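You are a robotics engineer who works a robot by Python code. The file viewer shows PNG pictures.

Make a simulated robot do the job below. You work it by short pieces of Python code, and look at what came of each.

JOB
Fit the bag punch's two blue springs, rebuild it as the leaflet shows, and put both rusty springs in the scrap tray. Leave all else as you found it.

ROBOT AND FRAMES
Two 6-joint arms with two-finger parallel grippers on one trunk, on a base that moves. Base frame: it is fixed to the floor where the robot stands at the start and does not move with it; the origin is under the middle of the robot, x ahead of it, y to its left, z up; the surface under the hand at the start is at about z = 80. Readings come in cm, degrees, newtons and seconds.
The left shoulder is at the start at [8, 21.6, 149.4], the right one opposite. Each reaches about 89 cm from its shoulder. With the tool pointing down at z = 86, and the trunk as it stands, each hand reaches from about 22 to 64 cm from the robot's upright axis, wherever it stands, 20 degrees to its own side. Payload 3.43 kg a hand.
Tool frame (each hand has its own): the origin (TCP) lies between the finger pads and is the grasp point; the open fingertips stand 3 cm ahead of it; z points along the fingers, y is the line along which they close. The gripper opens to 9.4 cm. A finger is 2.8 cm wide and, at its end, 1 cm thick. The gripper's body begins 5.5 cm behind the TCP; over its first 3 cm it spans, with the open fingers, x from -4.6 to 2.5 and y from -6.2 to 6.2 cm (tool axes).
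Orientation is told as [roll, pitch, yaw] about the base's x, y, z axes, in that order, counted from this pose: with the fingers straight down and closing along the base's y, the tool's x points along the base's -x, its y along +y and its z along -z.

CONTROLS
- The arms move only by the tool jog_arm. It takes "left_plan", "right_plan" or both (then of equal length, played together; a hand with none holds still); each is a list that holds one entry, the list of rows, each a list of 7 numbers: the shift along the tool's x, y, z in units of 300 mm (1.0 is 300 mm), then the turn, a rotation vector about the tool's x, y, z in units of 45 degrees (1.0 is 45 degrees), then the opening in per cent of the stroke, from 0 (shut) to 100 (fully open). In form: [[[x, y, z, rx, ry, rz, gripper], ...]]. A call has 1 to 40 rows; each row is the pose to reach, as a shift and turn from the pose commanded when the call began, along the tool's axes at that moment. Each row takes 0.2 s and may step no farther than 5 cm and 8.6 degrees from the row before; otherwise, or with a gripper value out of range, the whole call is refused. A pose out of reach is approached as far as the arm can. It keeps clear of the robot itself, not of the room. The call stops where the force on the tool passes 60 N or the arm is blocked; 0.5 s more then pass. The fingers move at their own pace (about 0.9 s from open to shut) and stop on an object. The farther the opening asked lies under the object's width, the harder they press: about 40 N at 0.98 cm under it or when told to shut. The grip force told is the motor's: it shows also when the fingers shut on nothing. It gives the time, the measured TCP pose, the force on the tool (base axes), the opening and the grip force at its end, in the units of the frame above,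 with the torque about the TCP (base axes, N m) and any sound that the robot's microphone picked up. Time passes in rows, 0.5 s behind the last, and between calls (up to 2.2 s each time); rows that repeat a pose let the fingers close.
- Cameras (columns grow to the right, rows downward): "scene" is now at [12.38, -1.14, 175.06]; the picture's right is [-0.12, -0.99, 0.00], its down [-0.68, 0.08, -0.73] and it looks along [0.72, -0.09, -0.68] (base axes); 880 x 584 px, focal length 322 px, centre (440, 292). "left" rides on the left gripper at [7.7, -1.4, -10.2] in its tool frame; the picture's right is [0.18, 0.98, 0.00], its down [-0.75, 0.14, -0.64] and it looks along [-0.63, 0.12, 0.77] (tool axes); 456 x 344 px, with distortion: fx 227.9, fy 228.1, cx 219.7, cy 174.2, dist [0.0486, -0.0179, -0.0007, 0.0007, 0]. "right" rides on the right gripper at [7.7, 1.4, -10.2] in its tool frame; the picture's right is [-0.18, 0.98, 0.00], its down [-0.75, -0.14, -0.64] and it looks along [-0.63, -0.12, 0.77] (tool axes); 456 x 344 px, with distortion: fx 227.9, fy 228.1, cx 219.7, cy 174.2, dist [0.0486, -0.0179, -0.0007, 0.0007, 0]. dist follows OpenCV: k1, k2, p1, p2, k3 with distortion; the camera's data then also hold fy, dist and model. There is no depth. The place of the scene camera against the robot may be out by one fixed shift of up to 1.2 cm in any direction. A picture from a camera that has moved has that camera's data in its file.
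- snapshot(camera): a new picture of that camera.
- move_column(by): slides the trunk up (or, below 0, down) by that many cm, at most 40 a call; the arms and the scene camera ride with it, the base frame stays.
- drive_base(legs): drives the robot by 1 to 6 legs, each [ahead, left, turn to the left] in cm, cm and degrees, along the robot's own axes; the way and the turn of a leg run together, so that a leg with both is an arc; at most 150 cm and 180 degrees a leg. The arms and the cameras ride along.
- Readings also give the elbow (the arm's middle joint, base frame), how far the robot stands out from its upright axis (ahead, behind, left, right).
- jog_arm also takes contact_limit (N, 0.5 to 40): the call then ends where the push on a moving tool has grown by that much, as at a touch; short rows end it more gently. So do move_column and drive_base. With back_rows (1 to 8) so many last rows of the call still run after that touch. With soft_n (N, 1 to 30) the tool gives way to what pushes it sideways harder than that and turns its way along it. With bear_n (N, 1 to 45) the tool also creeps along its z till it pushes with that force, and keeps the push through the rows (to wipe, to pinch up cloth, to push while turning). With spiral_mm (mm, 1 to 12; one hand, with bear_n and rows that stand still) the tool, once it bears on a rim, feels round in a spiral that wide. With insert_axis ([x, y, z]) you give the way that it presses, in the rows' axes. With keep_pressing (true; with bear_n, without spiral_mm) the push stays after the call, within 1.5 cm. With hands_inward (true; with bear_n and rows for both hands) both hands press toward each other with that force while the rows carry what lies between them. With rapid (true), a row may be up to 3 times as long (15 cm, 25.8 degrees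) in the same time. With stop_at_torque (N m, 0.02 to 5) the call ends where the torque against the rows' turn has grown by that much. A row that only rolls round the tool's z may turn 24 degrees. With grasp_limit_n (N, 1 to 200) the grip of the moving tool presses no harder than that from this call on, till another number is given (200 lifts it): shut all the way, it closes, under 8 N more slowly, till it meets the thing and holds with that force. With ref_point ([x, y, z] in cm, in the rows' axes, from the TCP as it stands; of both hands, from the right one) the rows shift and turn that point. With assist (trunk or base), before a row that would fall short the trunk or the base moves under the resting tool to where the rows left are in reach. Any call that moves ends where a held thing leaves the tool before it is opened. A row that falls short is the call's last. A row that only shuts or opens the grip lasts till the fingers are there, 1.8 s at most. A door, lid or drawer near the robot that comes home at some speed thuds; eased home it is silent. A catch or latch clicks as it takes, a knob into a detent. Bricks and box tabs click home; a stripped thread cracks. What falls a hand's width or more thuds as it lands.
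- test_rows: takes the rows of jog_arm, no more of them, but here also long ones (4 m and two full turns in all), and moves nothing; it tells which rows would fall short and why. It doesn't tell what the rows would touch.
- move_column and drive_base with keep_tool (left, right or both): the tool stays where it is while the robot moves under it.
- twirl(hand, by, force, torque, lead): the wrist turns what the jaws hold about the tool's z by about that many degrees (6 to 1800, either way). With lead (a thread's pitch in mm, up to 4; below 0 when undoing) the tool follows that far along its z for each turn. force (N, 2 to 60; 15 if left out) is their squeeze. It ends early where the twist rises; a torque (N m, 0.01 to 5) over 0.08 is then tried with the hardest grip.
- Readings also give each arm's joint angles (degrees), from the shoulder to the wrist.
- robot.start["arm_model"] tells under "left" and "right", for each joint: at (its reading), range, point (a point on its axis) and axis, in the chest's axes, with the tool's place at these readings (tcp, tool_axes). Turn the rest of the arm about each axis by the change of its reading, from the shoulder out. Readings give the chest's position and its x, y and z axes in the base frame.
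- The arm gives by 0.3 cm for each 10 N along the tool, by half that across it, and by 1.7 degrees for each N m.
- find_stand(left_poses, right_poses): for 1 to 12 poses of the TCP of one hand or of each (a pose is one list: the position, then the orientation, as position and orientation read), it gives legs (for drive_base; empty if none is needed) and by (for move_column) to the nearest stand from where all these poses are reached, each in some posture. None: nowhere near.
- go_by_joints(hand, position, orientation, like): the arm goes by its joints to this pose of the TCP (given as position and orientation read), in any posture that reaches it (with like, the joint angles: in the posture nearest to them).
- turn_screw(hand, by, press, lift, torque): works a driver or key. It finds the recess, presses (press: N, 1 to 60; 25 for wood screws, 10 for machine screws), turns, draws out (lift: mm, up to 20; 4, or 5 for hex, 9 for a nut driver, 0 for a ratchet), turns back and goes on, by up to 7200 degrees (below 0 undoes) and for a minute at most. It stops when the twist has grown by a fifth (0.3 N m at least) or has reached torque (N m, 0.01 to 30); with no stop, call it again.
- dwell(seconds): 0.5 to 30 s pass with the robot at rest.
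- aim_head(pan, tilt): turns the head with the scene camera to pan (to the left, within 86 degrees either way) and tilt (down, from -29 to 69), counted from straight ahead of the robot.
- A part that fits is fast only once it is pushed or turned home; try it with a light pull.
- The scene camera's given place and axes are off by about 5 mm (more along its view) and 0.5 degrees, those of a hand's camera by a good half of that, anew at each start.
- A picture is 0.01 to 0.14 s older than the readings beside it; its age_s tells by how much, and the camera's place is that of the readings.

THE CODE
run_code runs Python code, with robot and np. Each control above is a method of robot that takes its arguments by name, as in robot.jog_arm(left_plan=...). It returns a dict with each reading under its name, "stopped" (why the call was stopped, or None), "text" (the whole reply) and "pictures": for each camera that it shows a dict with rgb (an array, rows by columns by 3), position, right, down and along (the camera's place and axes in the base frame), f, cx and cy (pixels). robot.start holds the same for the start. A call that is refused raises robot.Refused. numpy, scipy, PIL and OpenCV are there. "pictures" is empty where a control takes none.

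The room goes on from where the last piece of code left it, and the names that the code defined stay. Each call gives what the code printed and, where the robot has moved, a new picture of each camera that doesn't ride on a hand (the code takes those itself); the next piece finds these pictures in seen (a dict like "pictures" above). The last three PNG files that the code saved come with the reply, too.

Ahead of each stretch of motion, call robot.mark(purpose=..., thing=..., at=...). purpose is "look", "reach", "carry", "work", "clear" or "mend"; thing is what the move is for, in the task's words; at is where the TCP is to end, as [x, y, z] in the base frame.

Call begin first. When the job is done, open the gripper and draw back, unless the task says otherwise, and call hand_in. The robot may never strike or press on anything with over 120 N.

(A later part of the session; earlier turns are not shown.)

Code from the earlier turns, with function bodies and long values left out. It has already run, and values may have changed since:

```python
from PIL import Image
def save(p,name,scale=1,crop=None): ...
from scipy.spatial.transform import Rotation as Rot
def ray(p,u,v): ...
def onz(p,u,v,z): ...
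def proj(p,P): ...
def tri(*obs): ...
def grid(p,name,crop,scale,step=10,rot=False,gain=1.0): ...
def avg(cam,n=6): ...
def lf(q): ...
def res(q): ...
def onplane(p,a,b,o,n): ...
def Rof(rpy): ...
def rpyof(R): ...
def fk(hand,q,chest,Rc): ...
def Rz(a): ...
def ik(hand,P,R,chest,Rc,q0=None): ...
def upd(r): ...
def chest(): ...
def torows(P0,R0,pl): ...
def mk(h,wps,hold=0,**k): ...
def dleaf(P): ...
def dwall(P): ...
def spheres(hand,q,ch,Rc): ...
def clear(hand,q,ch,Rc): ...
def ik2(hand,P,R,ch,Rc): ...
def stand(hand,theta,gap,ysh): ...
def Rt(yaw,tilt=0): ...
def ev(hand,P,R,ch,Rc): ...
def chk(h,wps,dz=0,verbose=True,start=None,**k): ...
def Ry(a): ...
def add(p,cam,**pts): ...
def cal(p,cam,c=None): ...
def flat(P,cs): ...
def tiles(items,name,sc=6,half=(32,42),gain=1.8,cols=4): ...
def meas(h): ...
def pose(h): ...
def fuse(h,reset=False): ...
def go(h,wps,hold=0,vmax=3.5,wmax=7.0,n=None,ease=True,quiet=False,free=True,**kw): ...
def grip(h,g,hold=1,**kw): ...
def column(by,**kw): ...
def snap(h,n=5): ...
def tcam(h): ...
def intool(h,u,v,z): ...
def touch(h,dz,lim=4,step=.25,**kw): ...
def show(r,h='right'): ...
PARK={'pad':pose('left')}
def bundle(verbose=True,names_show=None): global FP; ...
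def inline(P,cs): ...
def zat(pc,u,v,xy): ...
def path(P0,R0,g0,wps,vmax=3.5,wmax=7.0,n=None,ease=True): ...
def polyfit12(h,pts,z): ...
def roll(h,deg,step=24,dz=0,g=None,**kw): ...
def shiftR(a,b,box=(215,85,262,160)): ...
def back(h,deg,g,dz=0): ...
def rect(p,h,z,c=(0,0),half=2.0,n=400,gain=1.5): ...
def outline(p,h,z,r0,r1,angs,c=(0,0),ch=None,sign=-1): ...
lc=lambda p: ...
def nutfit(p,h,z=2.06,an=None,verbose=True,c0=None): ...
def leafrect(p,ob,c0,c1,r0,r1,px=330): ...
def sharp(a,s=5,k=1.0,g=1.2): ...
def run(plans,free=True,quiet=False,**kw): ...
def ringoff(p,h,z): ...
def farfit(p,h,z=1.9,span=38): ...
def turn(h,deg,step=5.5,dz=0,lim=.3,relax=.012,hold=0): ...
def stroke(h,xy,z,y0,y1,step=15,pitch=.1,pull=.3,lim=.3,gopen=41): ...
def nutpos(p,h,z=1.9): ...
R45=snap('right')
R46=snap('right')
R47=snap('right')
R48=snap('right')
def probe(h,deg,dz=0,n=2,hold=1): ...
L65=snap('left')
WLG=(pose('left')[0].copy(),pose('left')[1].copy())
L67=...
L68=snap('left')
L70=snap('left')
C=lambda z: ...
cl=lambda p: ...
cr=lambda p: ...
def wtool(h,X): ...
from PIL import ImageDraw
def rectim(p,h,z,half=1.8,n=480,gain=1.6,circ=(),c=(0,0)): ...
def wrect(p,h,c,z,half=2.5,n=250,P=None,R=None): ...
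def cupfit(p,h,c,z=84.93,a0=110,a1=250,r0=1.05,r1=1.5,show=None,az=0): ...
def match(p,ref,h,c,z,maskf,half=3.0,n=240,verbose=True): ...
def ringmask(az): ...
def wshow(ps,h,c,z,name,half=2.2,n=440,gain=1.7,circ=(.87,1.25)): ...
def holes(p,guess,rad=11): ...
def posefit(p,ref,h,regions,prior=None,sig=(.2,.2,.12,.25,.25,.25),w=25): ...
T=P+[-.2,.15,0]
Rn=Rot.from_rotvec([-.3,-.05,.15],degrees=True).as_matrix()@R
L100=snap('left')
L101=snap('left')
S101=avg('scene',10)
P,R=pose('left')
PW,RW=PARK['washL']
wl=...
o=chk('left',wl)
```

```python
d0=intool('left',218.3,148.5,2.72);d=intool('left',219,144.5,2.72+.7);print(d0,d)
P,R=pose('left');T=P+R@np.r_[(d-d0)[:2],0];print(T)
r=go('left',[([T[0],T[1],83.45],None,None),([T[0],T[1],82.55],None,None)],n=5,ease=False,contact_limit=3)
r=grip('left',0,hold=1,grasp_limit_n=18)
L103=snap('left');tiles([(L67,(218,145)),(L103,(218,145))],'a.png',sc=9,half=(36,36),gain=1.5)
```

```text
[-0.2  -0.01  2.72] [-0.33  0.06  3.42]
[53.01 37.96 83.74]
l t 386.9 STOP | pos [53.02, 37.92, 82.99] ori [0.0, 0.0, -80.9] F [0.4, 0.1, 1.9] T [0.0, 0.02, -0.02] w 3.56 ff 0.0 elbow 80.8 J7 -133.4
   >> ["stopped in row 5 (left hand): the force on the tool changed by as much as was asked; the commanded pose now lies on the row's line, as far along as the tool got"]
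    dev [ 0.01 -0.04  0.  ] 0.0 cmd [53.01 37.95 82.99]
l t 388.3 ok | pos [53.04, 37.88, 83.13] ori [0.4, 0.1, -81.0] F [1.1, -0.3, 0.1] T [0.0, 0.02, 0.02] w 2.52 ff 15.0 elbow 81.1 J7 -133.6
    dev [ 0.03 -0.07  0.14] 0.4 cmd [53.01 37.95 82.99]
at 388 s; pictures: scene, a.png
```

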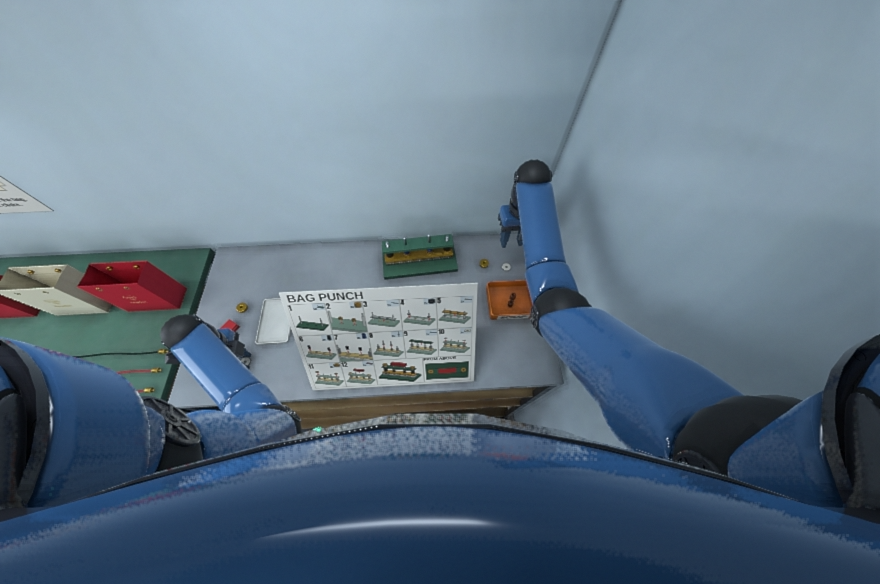

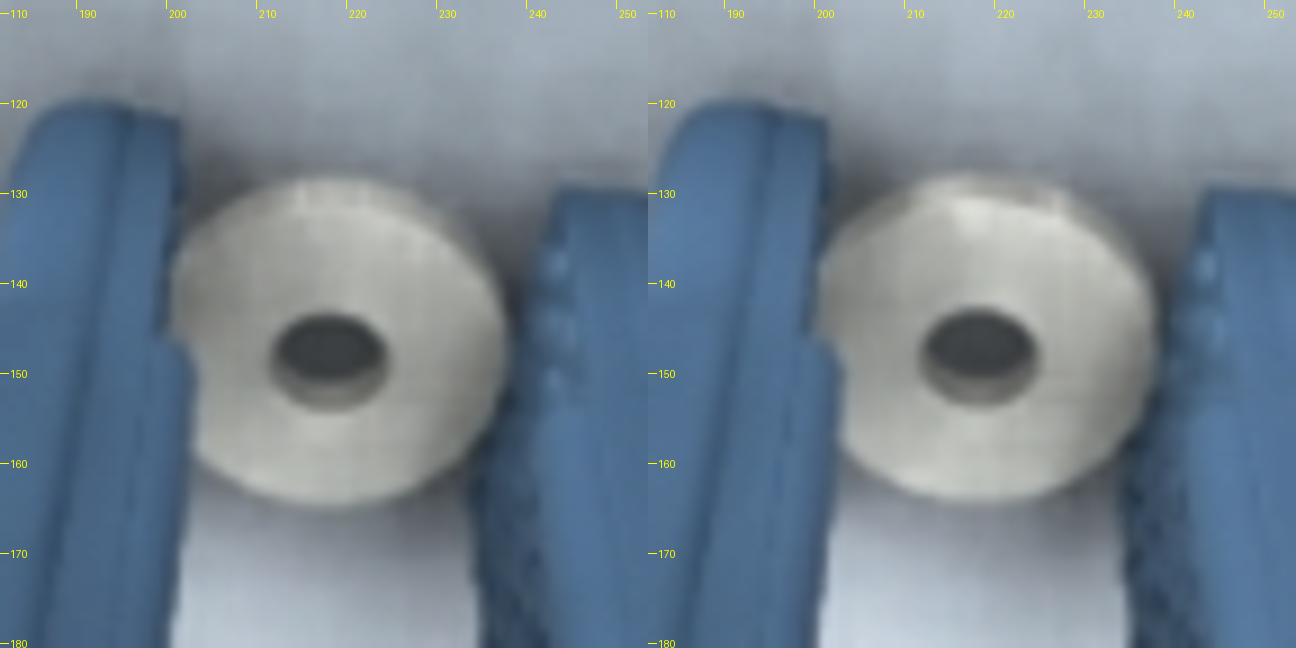

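```python
P,R=pose('left');X,RX=WLG
wl=[(P+[0,0,4],None,None,2.5),([57,39,92],None,None),([72,35,98],RX,None),([84,14,100],None,None),([X[0],X[1]+.5,98.3],None,None),([X[0],X[1],96.5],None,None,2.0),([X[0],X[1],94.4],RX,None,1.5)]
o=chk('left',wl);print(o[:,1].round(1))
if o[:,1].min()>2.3 and o[:,0].max()<.05:
    robot.mark(purpose='carry',thing='left washer: onto the left post',at=list(map(float,X)))
    r=go('left',wl)
    L104=snap('left');tiles([(L103,(218,140)),(L104,(218,140))],'a.png',sc=10,half=(38,45),gain=1.5)
    Image.fromarray(np.hstack([L65['rgb'],L104['rgb']])).resize((1824,688),Image.BICUBIC).save('b.png')
```

```text
left rows 23 maxerr 0.00 leaf 3.4@11 wall 3.7 elbow 51..90 J6min -106 J7 -133..-76 end leaf 3.6
[12.1 12.6 12.8 12.3 11.2  9.8  8.4  7.   5.7  4.6  3.7  3.4  3.5  3.7
  4.   4.2  4.4  4.6  4.8  4.6  4.   3.7  3.6]
l t 393.3 ok | pos [86.13, 1.49, 94.66] ori [0.1, -0.1, -80.8] F [0.1, 0.7, -0.4] T [0.01, 0.0, 0.01] w 2.51 ff 16.7 elbow 52.7 J7 -76.6
    dev [-0.    0.18  0.26] 0.1 cmd [86.13  1.4  94.53]
at 393 s; pictures: scene, a.png, b.png
```

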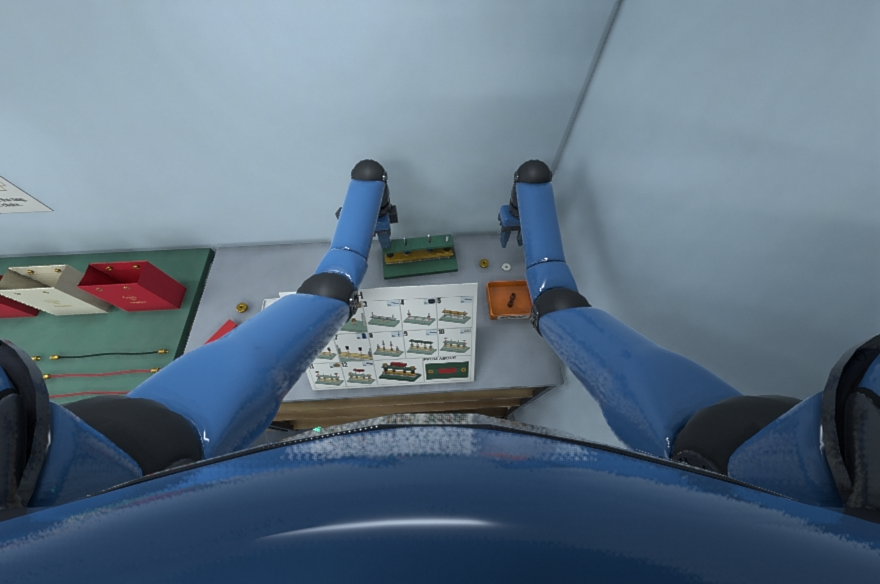

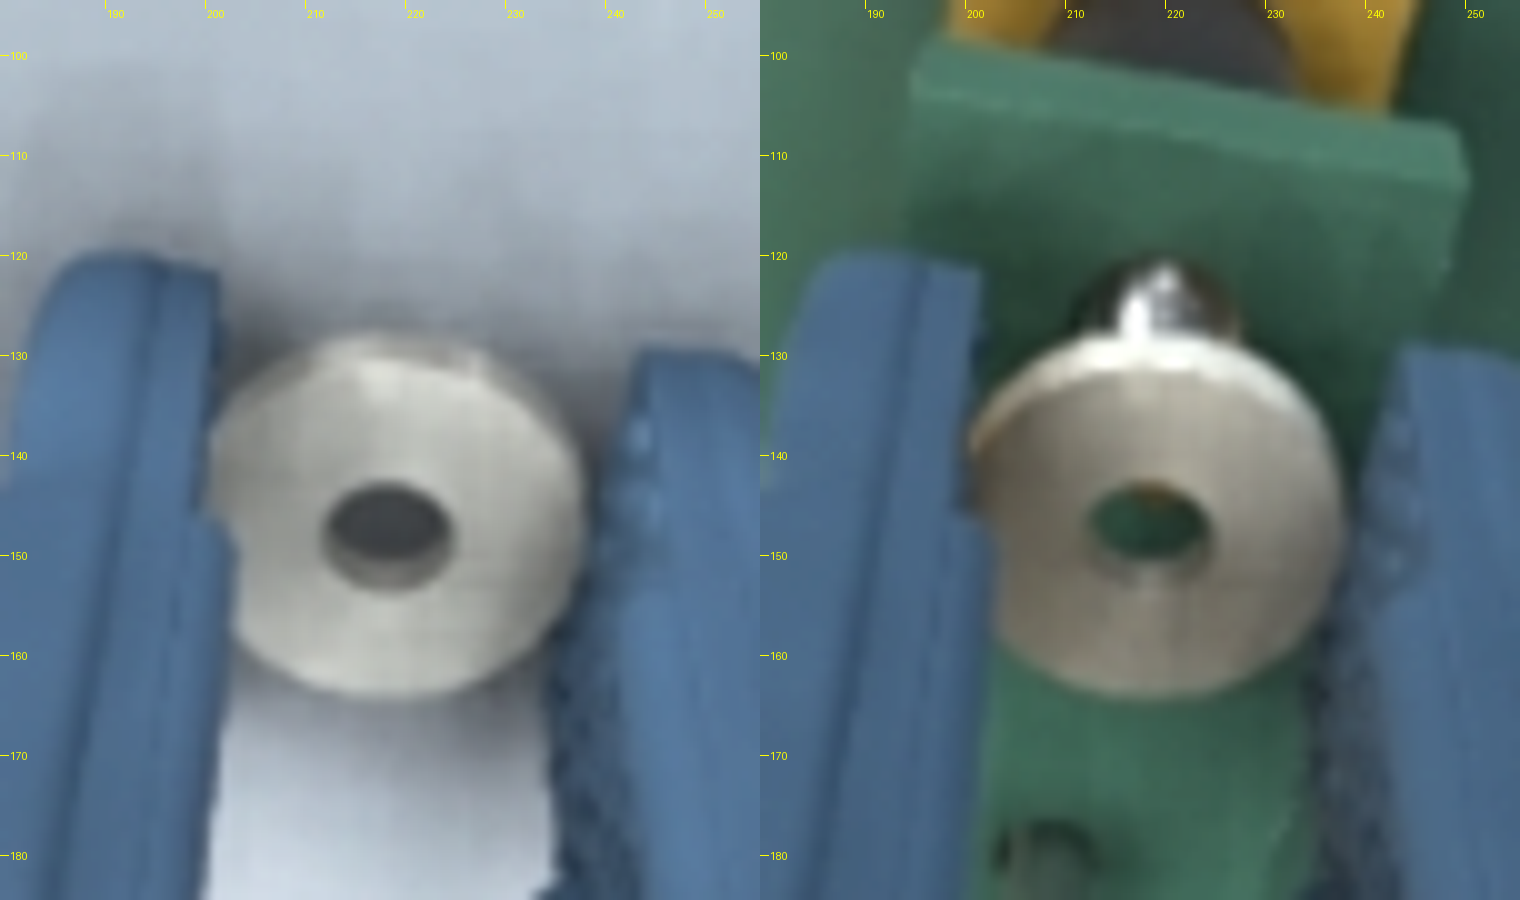

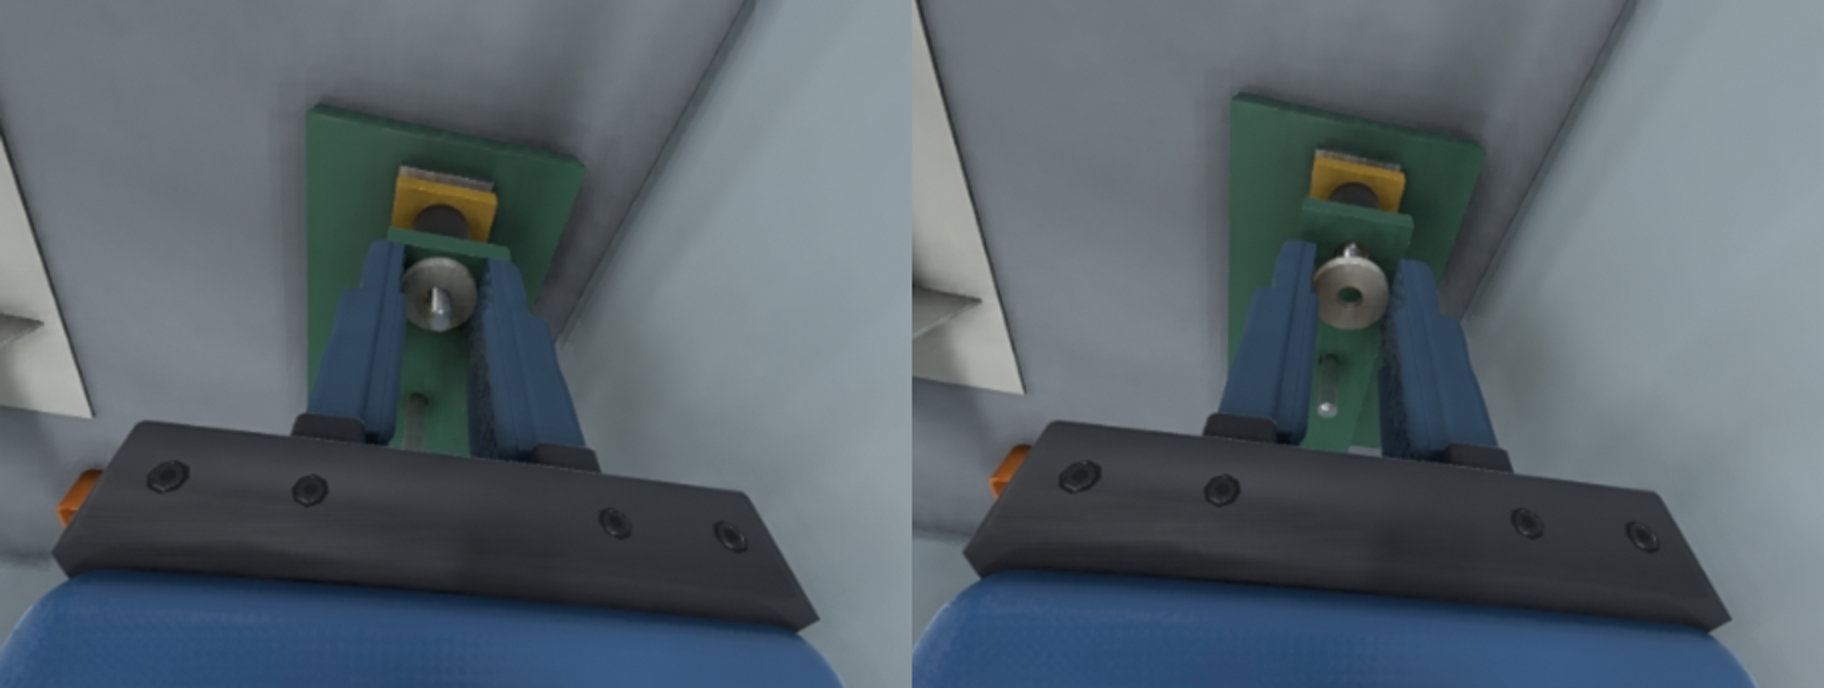

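```python
reg65=[([(150,60),(158,60),(158,190),(150,190)],81.7),([(160,48),(288,74),(288,86),(160,60)],81.2),([(288,88),(296,88),(274,150),(266,150)],81.7),([(195,88),(203,88),(200,110),(192,110)],84.45),([(245,100),(252,100),(248,118),(241,118)],84.45),([(205,86),(243,93),(243,99),(205,92)],84.1),([(207,99),(233,99),(236,116),(205,112)],84.45),([(198,111),(250,119),(250,126),(198,117)],88.3),([(2,70),(10,70),(50,206),(42,206)],80.3),([(2,198),(42,204),(42,212),(2,206)],80.3)]
x=posefit(L104,L65,'left',reg65,sig=(.15,.15,.12,.2,.2,.2),w=12)
print('post in L65',intool('left',218.8,161,1.3),'hole now',intool('left',218.3,148.1,2.72),'post now',intool('left',219,141.3,1.3+x[2]))
```

```text
prior [ 0.09  0.07  2.37 -0.08 -0.11  0.1 ] fit [-0.08  0.01  2.45  0.09 -0.18  0.11] sd [0.02 0.01 0.02 0.06 0.08 0.05]
post in L65 [-0.15  0.02  1.3 ] hole now [-0.17 -0.01  2.72] post now [-0.29  0.05  3.75]
at 393 s; pictures: none, as the robot has not moved
```

```python
P,R=pose('left');T=P+R@np.array([-.04,.09,0])
r=go('left',[([T[0],T[1],94.2],None,None),([T[0],T[1],91.6],None,None)],n=10,ease=False,contact_limit=2.5)
L105=snap('left');tiles([(L65,(218,140)),(L105,(218,140))],'a.png',sc=10,half=(38,40),gain=1.5)
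```

```text
l t 395.8 STOP | pos [86.24, 1.37, 92.21] ori [0.0, -0.1, -80.8] F [-0.8, 0.6, 0.7] T [-0.01, 0.03, -0.02] w 2.51 ff 16.5 elbow 46.1 J7 -76.5
   >> ["stopped in row 10 (left hand): the force on the tool changed by as much as was asked; the commanded pose now lies on the row's line, as far along as the tool got"]
    dev [ 0.01 -0.   -0.  ] 0.1 cmd [86.23  1.37 92.21]
at 396 s; pictures: scene, a.png
```

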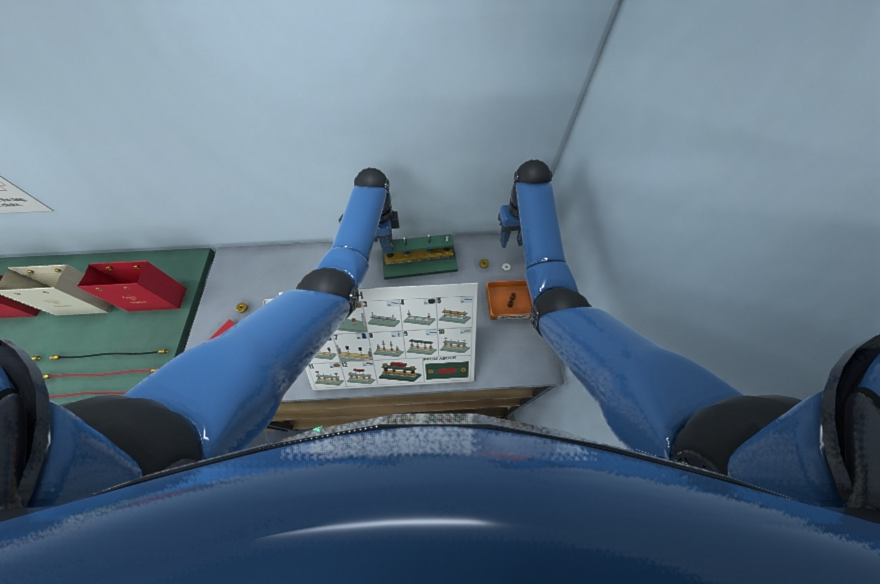

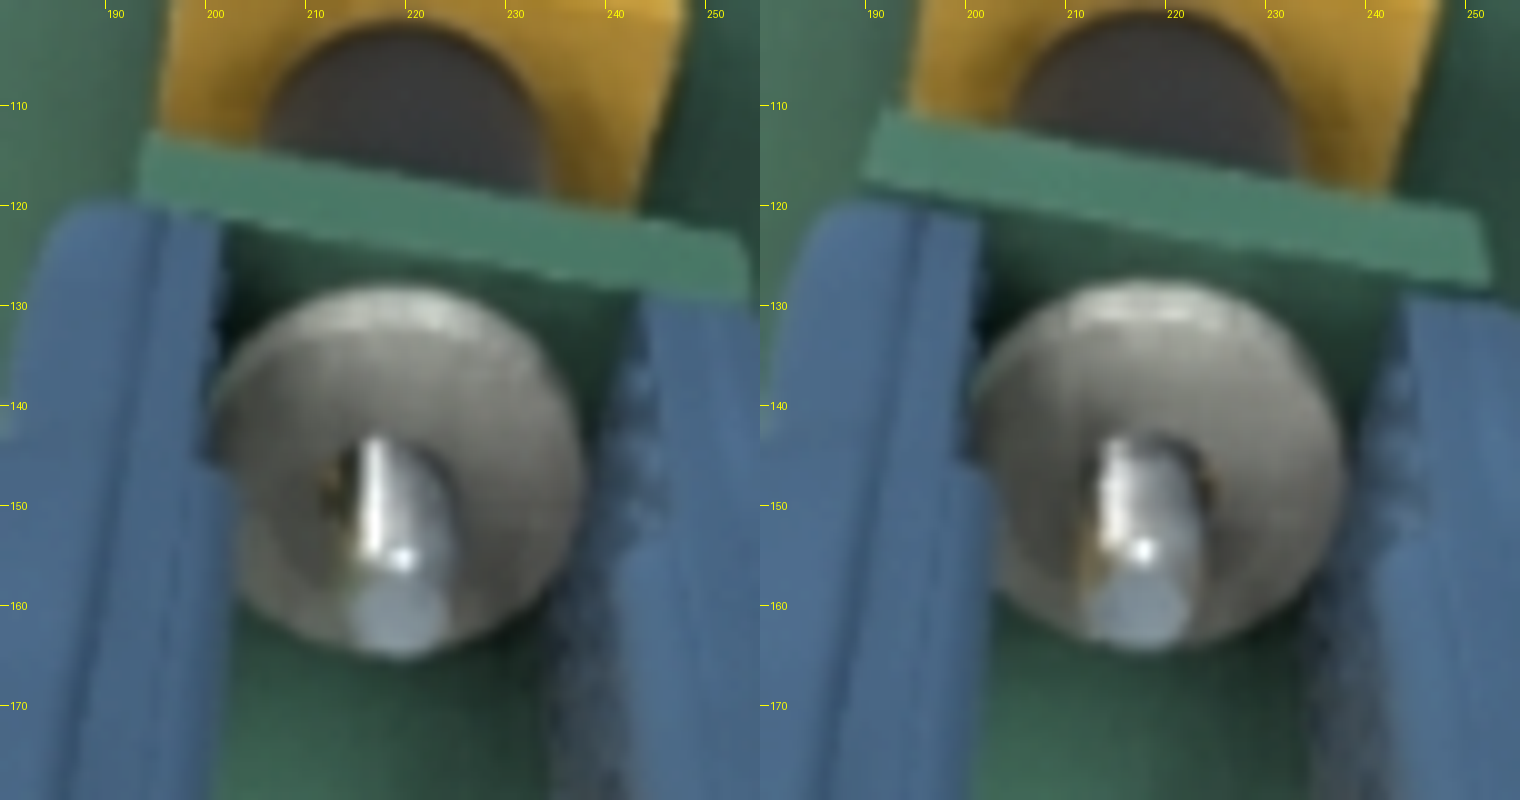

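```python
robot.mark(purpose='clear',thing='left washer',at=[86.2,1.4,96])
r=grip('left',40,hold=0,grasp_limit_n=200)
L106=snap('left')
P,R=pose('left');PN,RN=PARK['nutL']
wl=[(P+[0,0,4],None,None,2.5),([84,14,100],Rt(-55),None),([75,34,98],Rt(-10),None),([PN[0],PN[1],92.5],RN,None),([PN[0],PN[1],89.9],RN,None,2.0)]
o=chk('left',wl);print(o[:,1].round(1))
if o[:,1].min()>2.3 and o[:,0].max()<.05:
    robot.mark(purpose='reach',thing='left brass nut',at=list(map(float,PN)))
    r=go('left',wl)
    PW,RW=PARK['washR']
    robot.mark(purpose='reach',thing='right washer',at=list(map(float,PW)))
    r=column(-4.7)
    wr=[([PW[0],PW[1],88],RW,None),([PW[0],PW[1],83.9],RW,None,2.0)]
    o=chk('right',wr)
    if o[:,1].min()>2.3 and o[:,0].max()<.05:
        r=go('right',wr)
        R84=snap('right');tiles([(R45,(225,140)),(R47,(225,140)),(R48,(225,140)),(R84,(225,140))],'a.png',sc=5.5,half=(36,36),gain=1.5)
```

```text
l t 396.5 ok | pos [86.27, 1.37, 92.22] ori [0.1, -0.1, -80.8] F [0.8, 0.0, 1.4] T [0.03, 0.0, 0.04] w 3.71 ff 0.1 elbow 46.0 J7 -76.5
    dev [ 0.04 -0.    0.01] 0.1 cmd [86.23  1.37 92.21]
left rows 19 maxerr 0.00 leaf 3.3@9 wall 3.4 elbow 49..71 J6min -105 J7 -76..-32 end leaf 9.8
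[ 3.5  4.1  4.4  4.4  4.4  4.3  4.1  3.8  3.5  3.3  3.4  4.   5.1  6.5
  8.1  9.6 10.   9.9  9.8]
l t 400.6 ok | pos [68.93, 43.38, 89.81] ori [-0.2, -0.3, 10.0] F [0.4, -0.3, -0.2] T [-0.01, -0.02, -0.03] w 3.71 ff 0.1 elbow 52.3 J7 -33.0
    dev [ 0.09 -0.   -0.09] 0.4 cmd [68.89 43.38 89.86]
left dev [ 0.   -0.03 -0.08]
right dev [-0.1   0.06 -0.05]
column None [21.18, -16.0, 138.47]
right rows 5 maxerr 0.00 leaf 9.3@0 wall 4.1 elbow 46..60 J6min -95 J7 -6..-6 end leaf 9.4
r t 403.3 ok | pos [85.71, -35.08, 83.84] ori [-0.2, 0.0, 9.5] F [-0.9, -0.4, 0.2] T [0.0, 0.03, 0.01] w 3.55 ff 0.1 elbow 45.9 J7 -7.1
    dev [ 0.09 -0.07 -0.06] 0.2 cmd [ 85.64 -35.02  83.88]
at 403 s; pictures: scene, a.png
```

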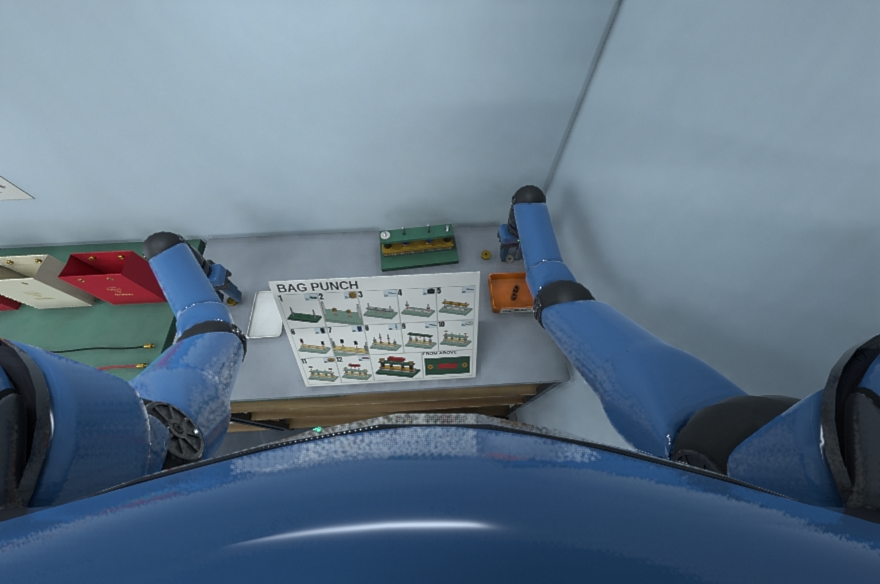

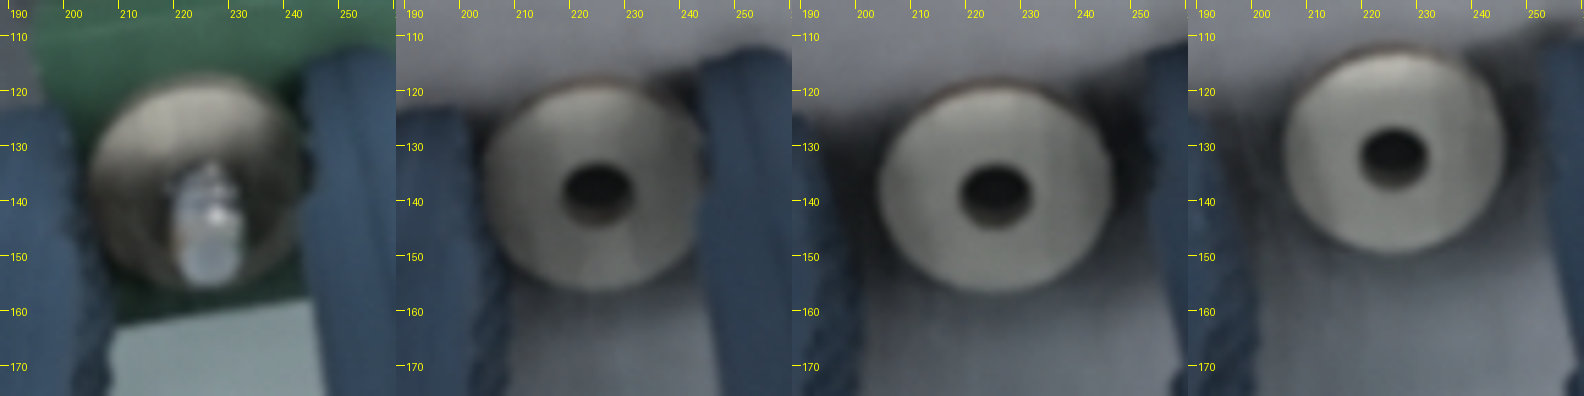

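```python
d0=intool('right',225.2,139,2.72);d=intool('right',225.9,132.5,2.72+.75);print(d0,d)
P,R=pose('right');T=P+R@np.r_[(d-d0)[:2],0];print(T)
r=go('right',[([T[0],T[1],83.55],None,None),([T[0],T[1],82.65],None,None)],n=5,ease=False,contact_limit=3)
r=grip('right',0,hold=1,grasp_limit_n=18)
R85=snap('right');tiles([(R47,(225,140)),(R85,(225,140))],'a.png',sc=9,half=(36,36),gain=1.7)
Image.fromarray(R45['rgb']).resize((1368,1032),Image.BICUBIC).save('b.png');print(R45['tcp'],R45['meas'][0],rpyof(R45['meas'][1]))
```

```text
[0.07 0.02 2.72] [0.09 0.08 3.47]
[ 85.61 -34.96  83.88]
r t 404.9 STOP | pos [85.91, -34.85, 82.93] ori [-0.2, -0.1, 9.5] F [1.0, -0.6, 0.2] T [0.0, 0.02, 0.01] w 3.55 ff 0.0 elbow 42.5 J7 -7.0
   >> ["stopped in row 5 (right hand): the force on the tool changed by as much as was asked; the commanded pose now lies on the row's line, as far along as the tool got"]
    dev [0.3  0.11 0.  ] 0.2 cmd [ 85.67 -34.94  82.93]
r t 406.6 ok | pos [85.87, -34.89, 82.92] ori [0.1, 0.0, 9.5] F [-0.5, 1.3, 0.8] T [0.01, -0.02, 0.02] w 2.52 ff 15.0 elbow 42.5 J7 -7.1
    dev [ 0.2   0.05 -0.01] 0.3 cmd [ 85.67 -34.94  82.93]
[ 89.14 -16.17  92.08] [ 89.11 -16.26  92.31] [-0.1 -0.2  9.3]
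at 407 s; pictures: scene, a.png, b.png
```

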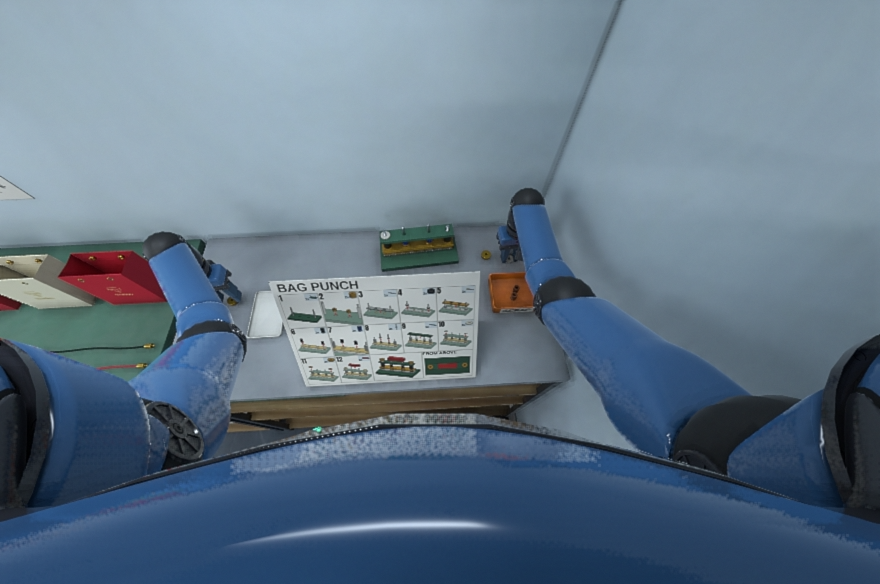

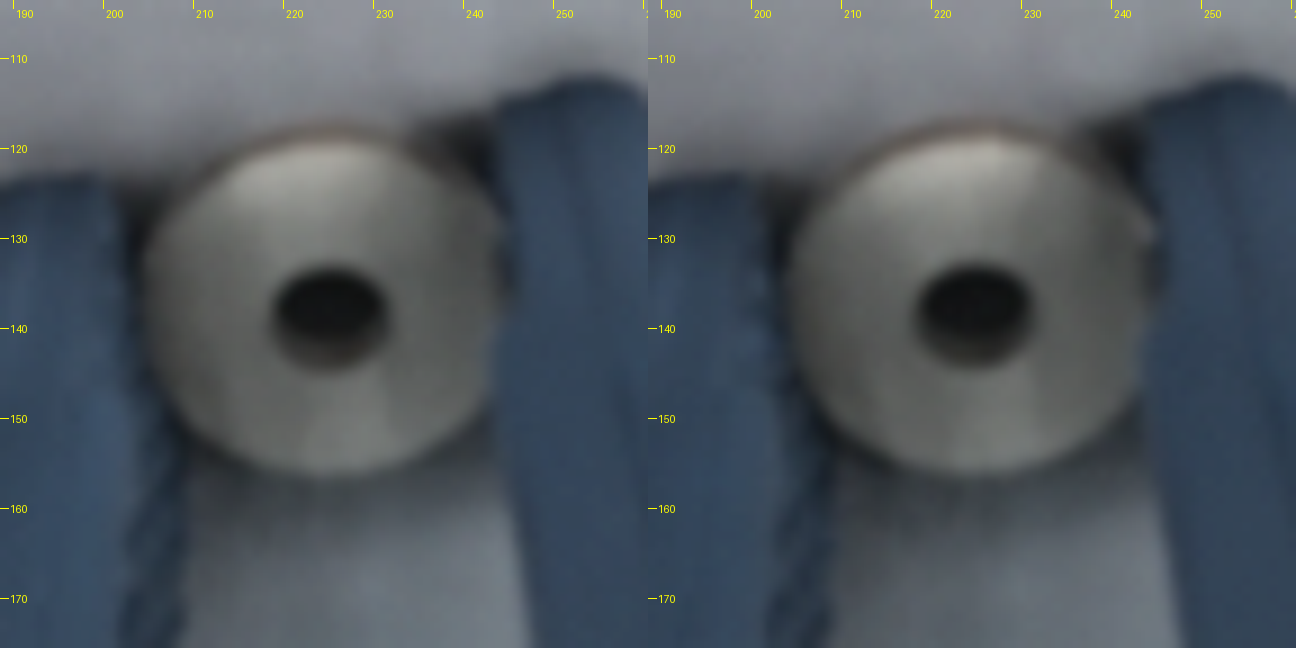

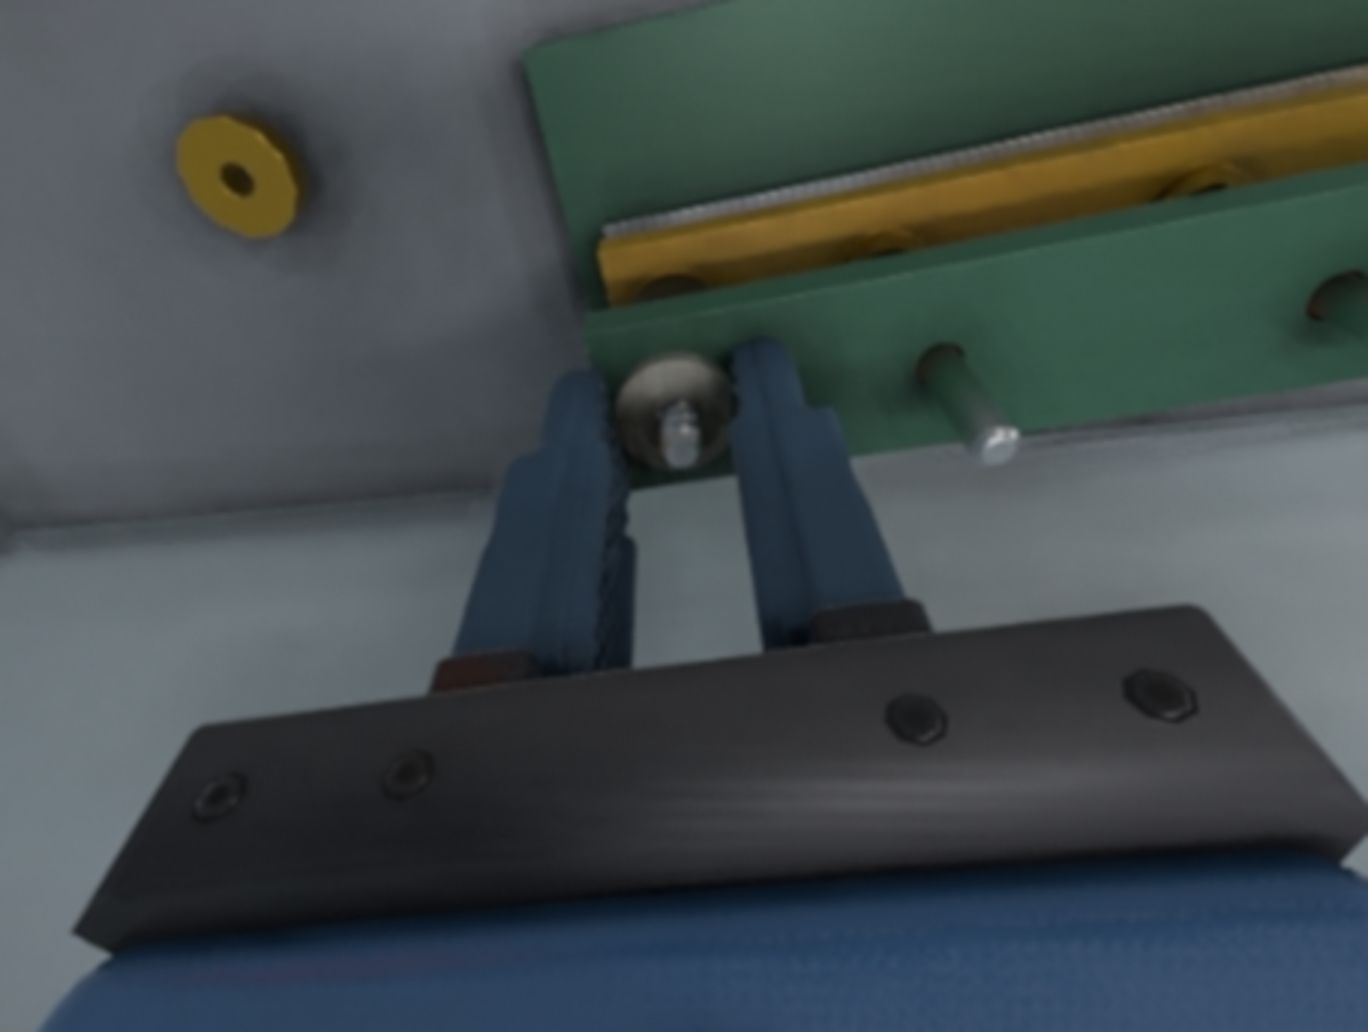

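```python
P,R=pose('right');X=np.array([89.12,-16.17,92.15]);RX=R45['R']
wr=[(P+[0,0,4],None,None,2.5),([86.5,-30,94],None,None),([88.5,-20,97],None,None),([X[0],X[1],96.6],RX,None,2.0),([X[0],X[1],94.45],RX,None,1.5)]
o=chk('right',wr);print(o[:,1].round(1),o[:,3].round())
if o[:,1].min()>2.3 and o[:,0].max()<.05:
    robot.mark(purpose='carry',thing='right washer: onto the right post',at=list(map(float,X)))
    r=go('right',wr)
    R86=snap('right');tiles([(R46,(225,130)),(R86,(225,130))],'a.png',sc=10,half=(38,45),gain=1.7)
    reg45=[([(180,10),(240,0),(243,4),(182,20)],81.7),([(171,22),(179,22),(196,92),(188,92)],81.2),([(205,73),(440,21),(440,32),(205,84)],84.0),([(196,84),(203,84),(205,100),(198,100)],84.45),([(56,36),(102,36),(102,82),(56,82)],81.2),([(212,89),(236,89),(236,97),(212,100)],84.45)]
    x=posefit(R86,R45,'right',reg45,sig=(.15,.15,.12,.2,.2,.2),w=12)
    print(R46['tcp']-R45['tcp']);x46=posefit(R46,R45,'right',reg45,sig=(.15,.15,.12,.2,.2,.2),w=12)
    print('post in R45',intool('right',226.7,150.3,1.25),'hole now',intool('right',224.9,138.7,2.72))
```

```text
right rows 13 maxerr 0.00 leaf 4.7@7 wall 3.9 elbow 33..62 J6min -101 J7 -6..10 end leaf 5.9
[9.4 9.4 9.  8.  6.8 5.6 4.8 4.7 5.  5.7 6.  5.9 5.9] [47. 53. 59. 62. 63. 61. 58. 53. 48. 42. 37. 35. 33.]
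r t 409.5 ok | pos [89.21, -16.09, 94.38] ori [0.1, 0.0, 9.5] F [0.2, 1.0, 0.3] T [0.01, 0.01, 0.01] w 2.52 ff 14.7 elbow 33.3 J7 10.2
    dev [ 0.09  0.08 -0.07] 0.4 cmd [ 89.17 -16.13  94.42]
prior [0.1  0.17 2.07 0.16 0.23 0.2 ] fit [0.11 0.01 2.42 0.61 0.43 0.47] sd [0.04 0.02 0.05 0.13 0.18 0.05]
[0.  0.  2.6]
prior [-0.04  0.02  2.46 -0.02  0.1   0.  ] fit [-0.03 -0.01  2.57  0.28  0.19  0.22] sd [0.04 0.02 0.05 0.13 0.18 0.06]
post in R45 [0.2  0.1  1.25] hole now [0.09 0.   2.72]
at 409 s; pictures: scene, a.png
```

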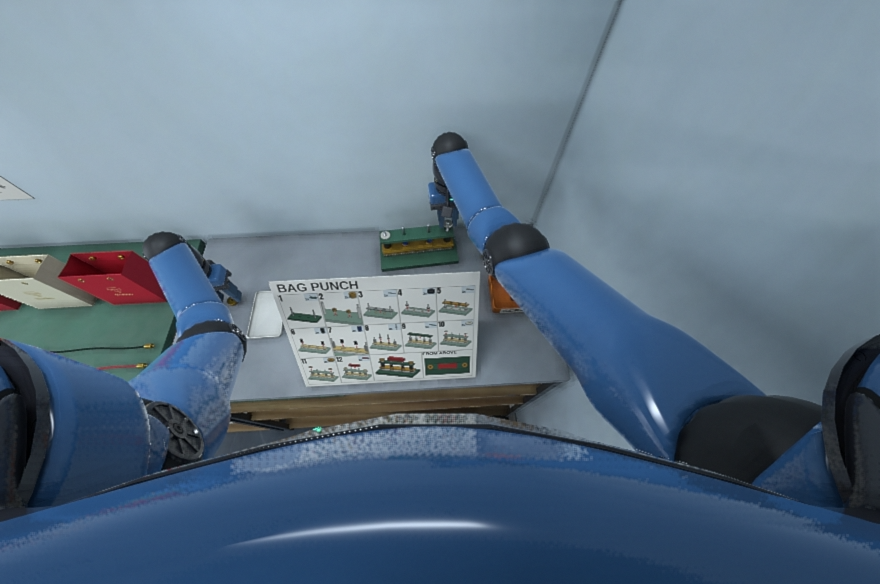

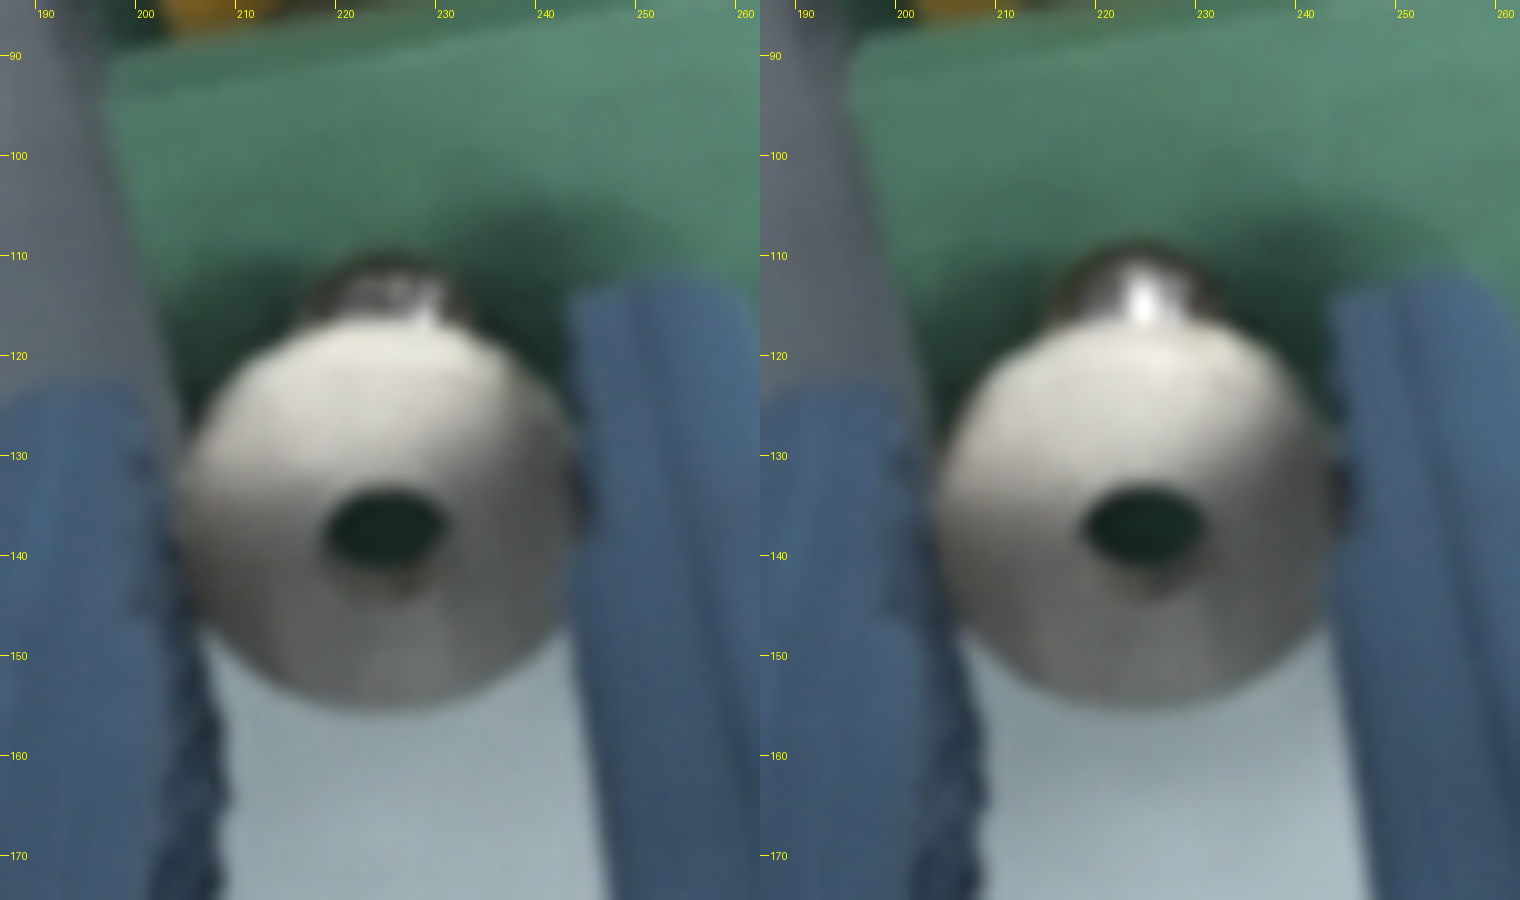

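```python
P,R=pose('right');T=P+R@np.array([.17,.06,0])
r=go('right',[([T[0],T[1],94.2],None,None),([T[0],T[1],91.5],None,None)],n=10,ease=False,contact_limit=2.5)
R87=snap('right');tiles([(R45,(225,135)),(R87,(225,135))],'a.png',sc=10,half=(38,40),gain=1.7)
```

```text
r t 410.8 STOP | pos [89.0, -16.12, 93.85] ori [0.0, 0.0, 9.5] F [-0.1, -0.4, 0.1] T [-0.05, -0.01, 0.02] w 2.52 ff 14.7 elbow 33.4 J7 10.3
   >> ["stopped in row 4 (right hand): the force on the tool changed by as much as was asked; the commanded pose now lies on the row's line, as far along as the tool got"]
    dev [ 0.01 -0.02  0.  ] 0.1 cmd [ 88.99 -16.11  93.85]
at 411 s; pictures: scene, a.png
```

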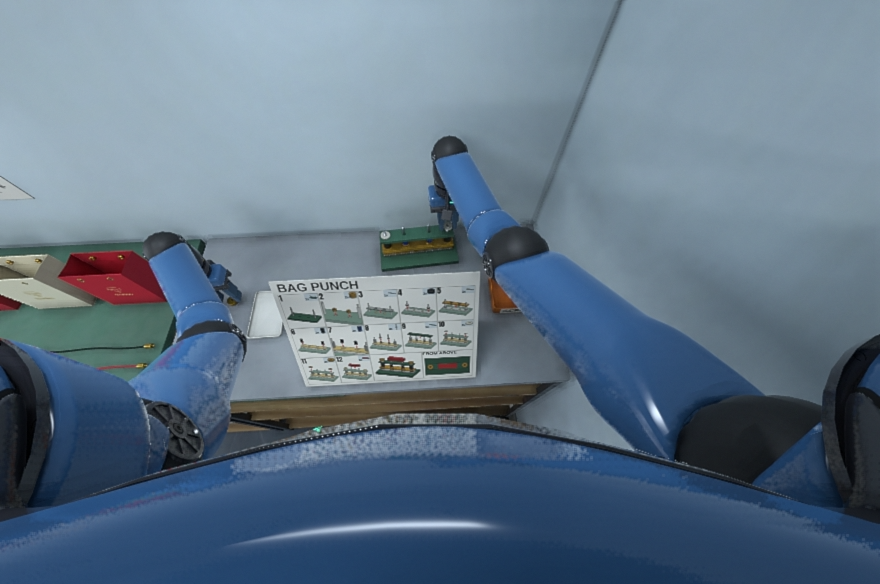

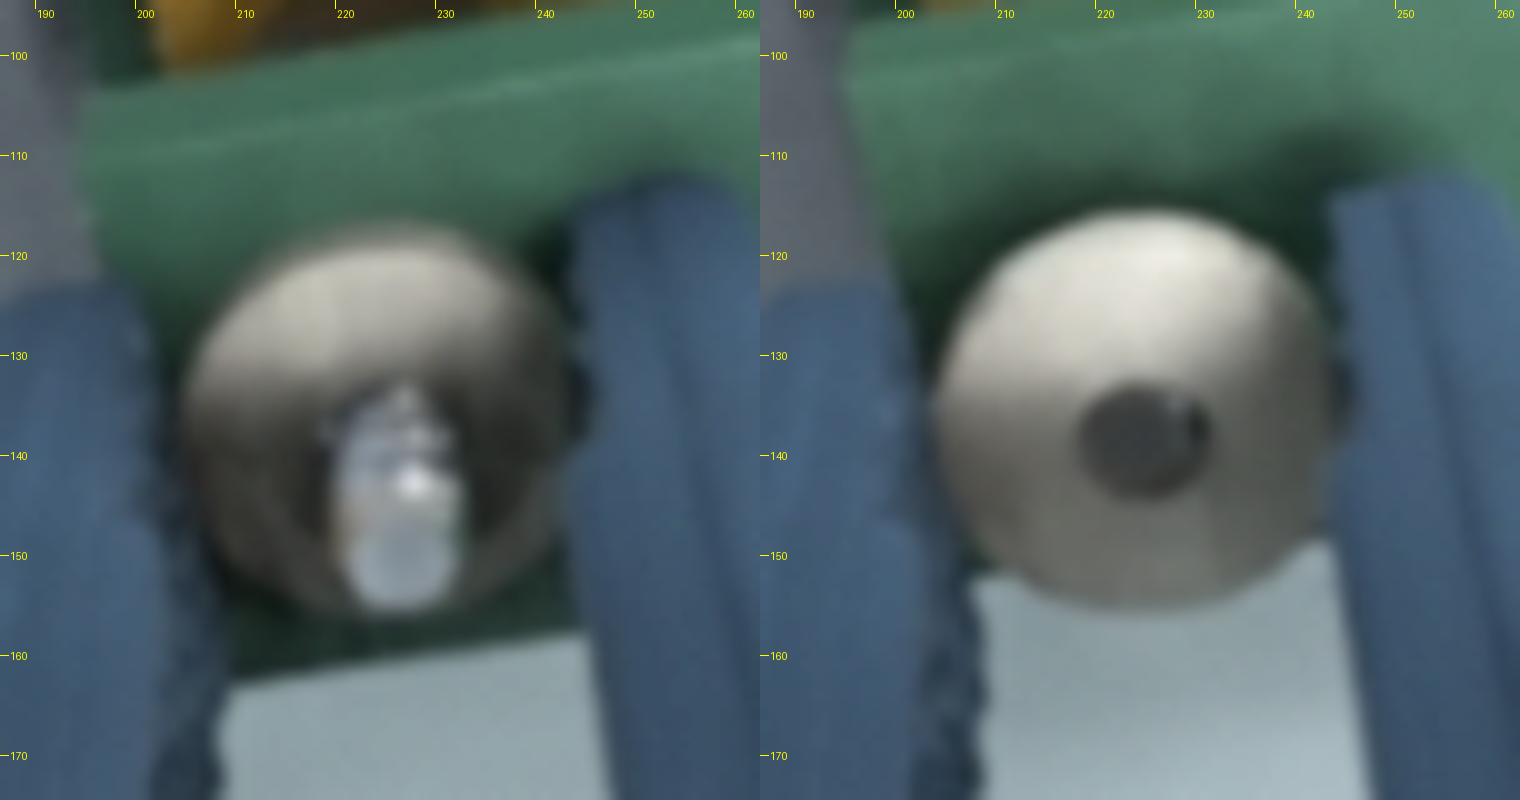

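```python
p=snap('right',14)
a=rect(p,'right',3.07,c=(.09,0),half=.9,n=500,gain=1).astype(float);a=np.clip((a-12)*4,0,255).astype(np.uint8)
b=rect(R86,'right',3.07,c=(.09,0),half=.9,n=500,gain=1).astype(float);b=np.clip((b-12)*4,0,255).astype(np.uint8)
im=Image.fromarray(np.hstack([b,a]));d=ImageDraw.Draw(im)
for o_ in (0,500): d.line([(o_+240,250),(o_+260,250)],fill='red');d.line([(o_+250,240),(o_+250,260)],fill='red')
im.save('a.png')
x=posefit(p,R45,'right',reg45,sig=(.15,.15,.12,.2,.2,.2),w=12)
```

```text
prior [-0.11  0.14  1.54  0.07  0.21  0.2 ] fit [-0.22  0.04  1.71  0.44  0.32  0.34] sd [0.04 0.02 0.04 0.12 0.18 0.05]
at 411 s; pictures: a.png
```

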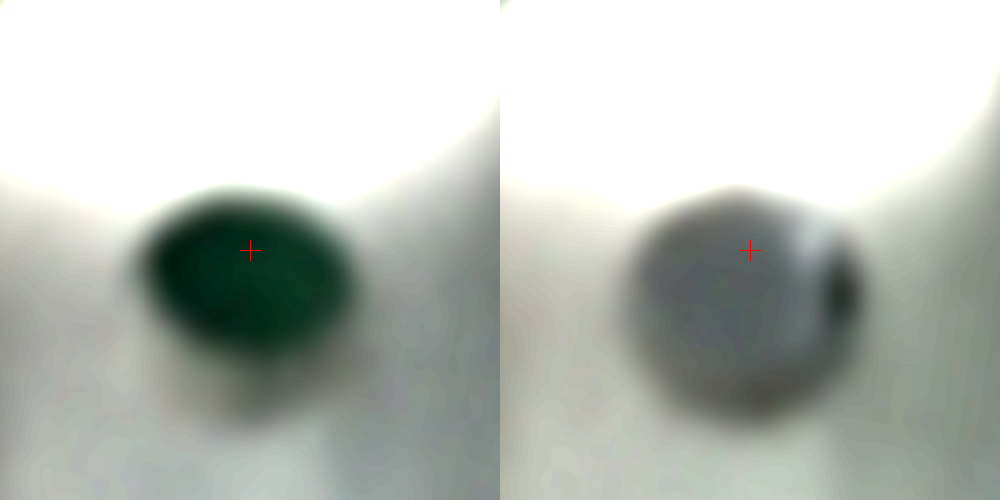

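```python
rows=[[-.11/30,-.09/30,-.05/30,0,0,0,0.]]+[[-.11/30,-.09/30,.25*(i+1)/30,0,0,0,0.] for i in range(9)]
r=run({'right':rows},contact_limit=3)
R88=snap('right');tiles([(R45,(225,135)),(R88,(225,135))],'a.png',sc=10,half=(38,40),gain=1.7)
```

```text
r t 411.9 STOP | pos [89.13, -16.28, 93.77] ori [0.0, 0.1, 9.5] F [-1.8, -0.1, -0.2] T [0.01, 0.02, 0.01] w 2.52 ff 15.0 elbow 32.6 J7 10.2
   >> ["stopped in row 3 (right hand): the force on the tool changed by as much as was asked; the commanded pose now lies on the row's line, as far along as the tool got"]
    dev [ 0.02 -0.1  -0.  ] 0.1 cmd [ 89.12 -16.2   93.77]
at 412 s; pictures: scene, a.png
```

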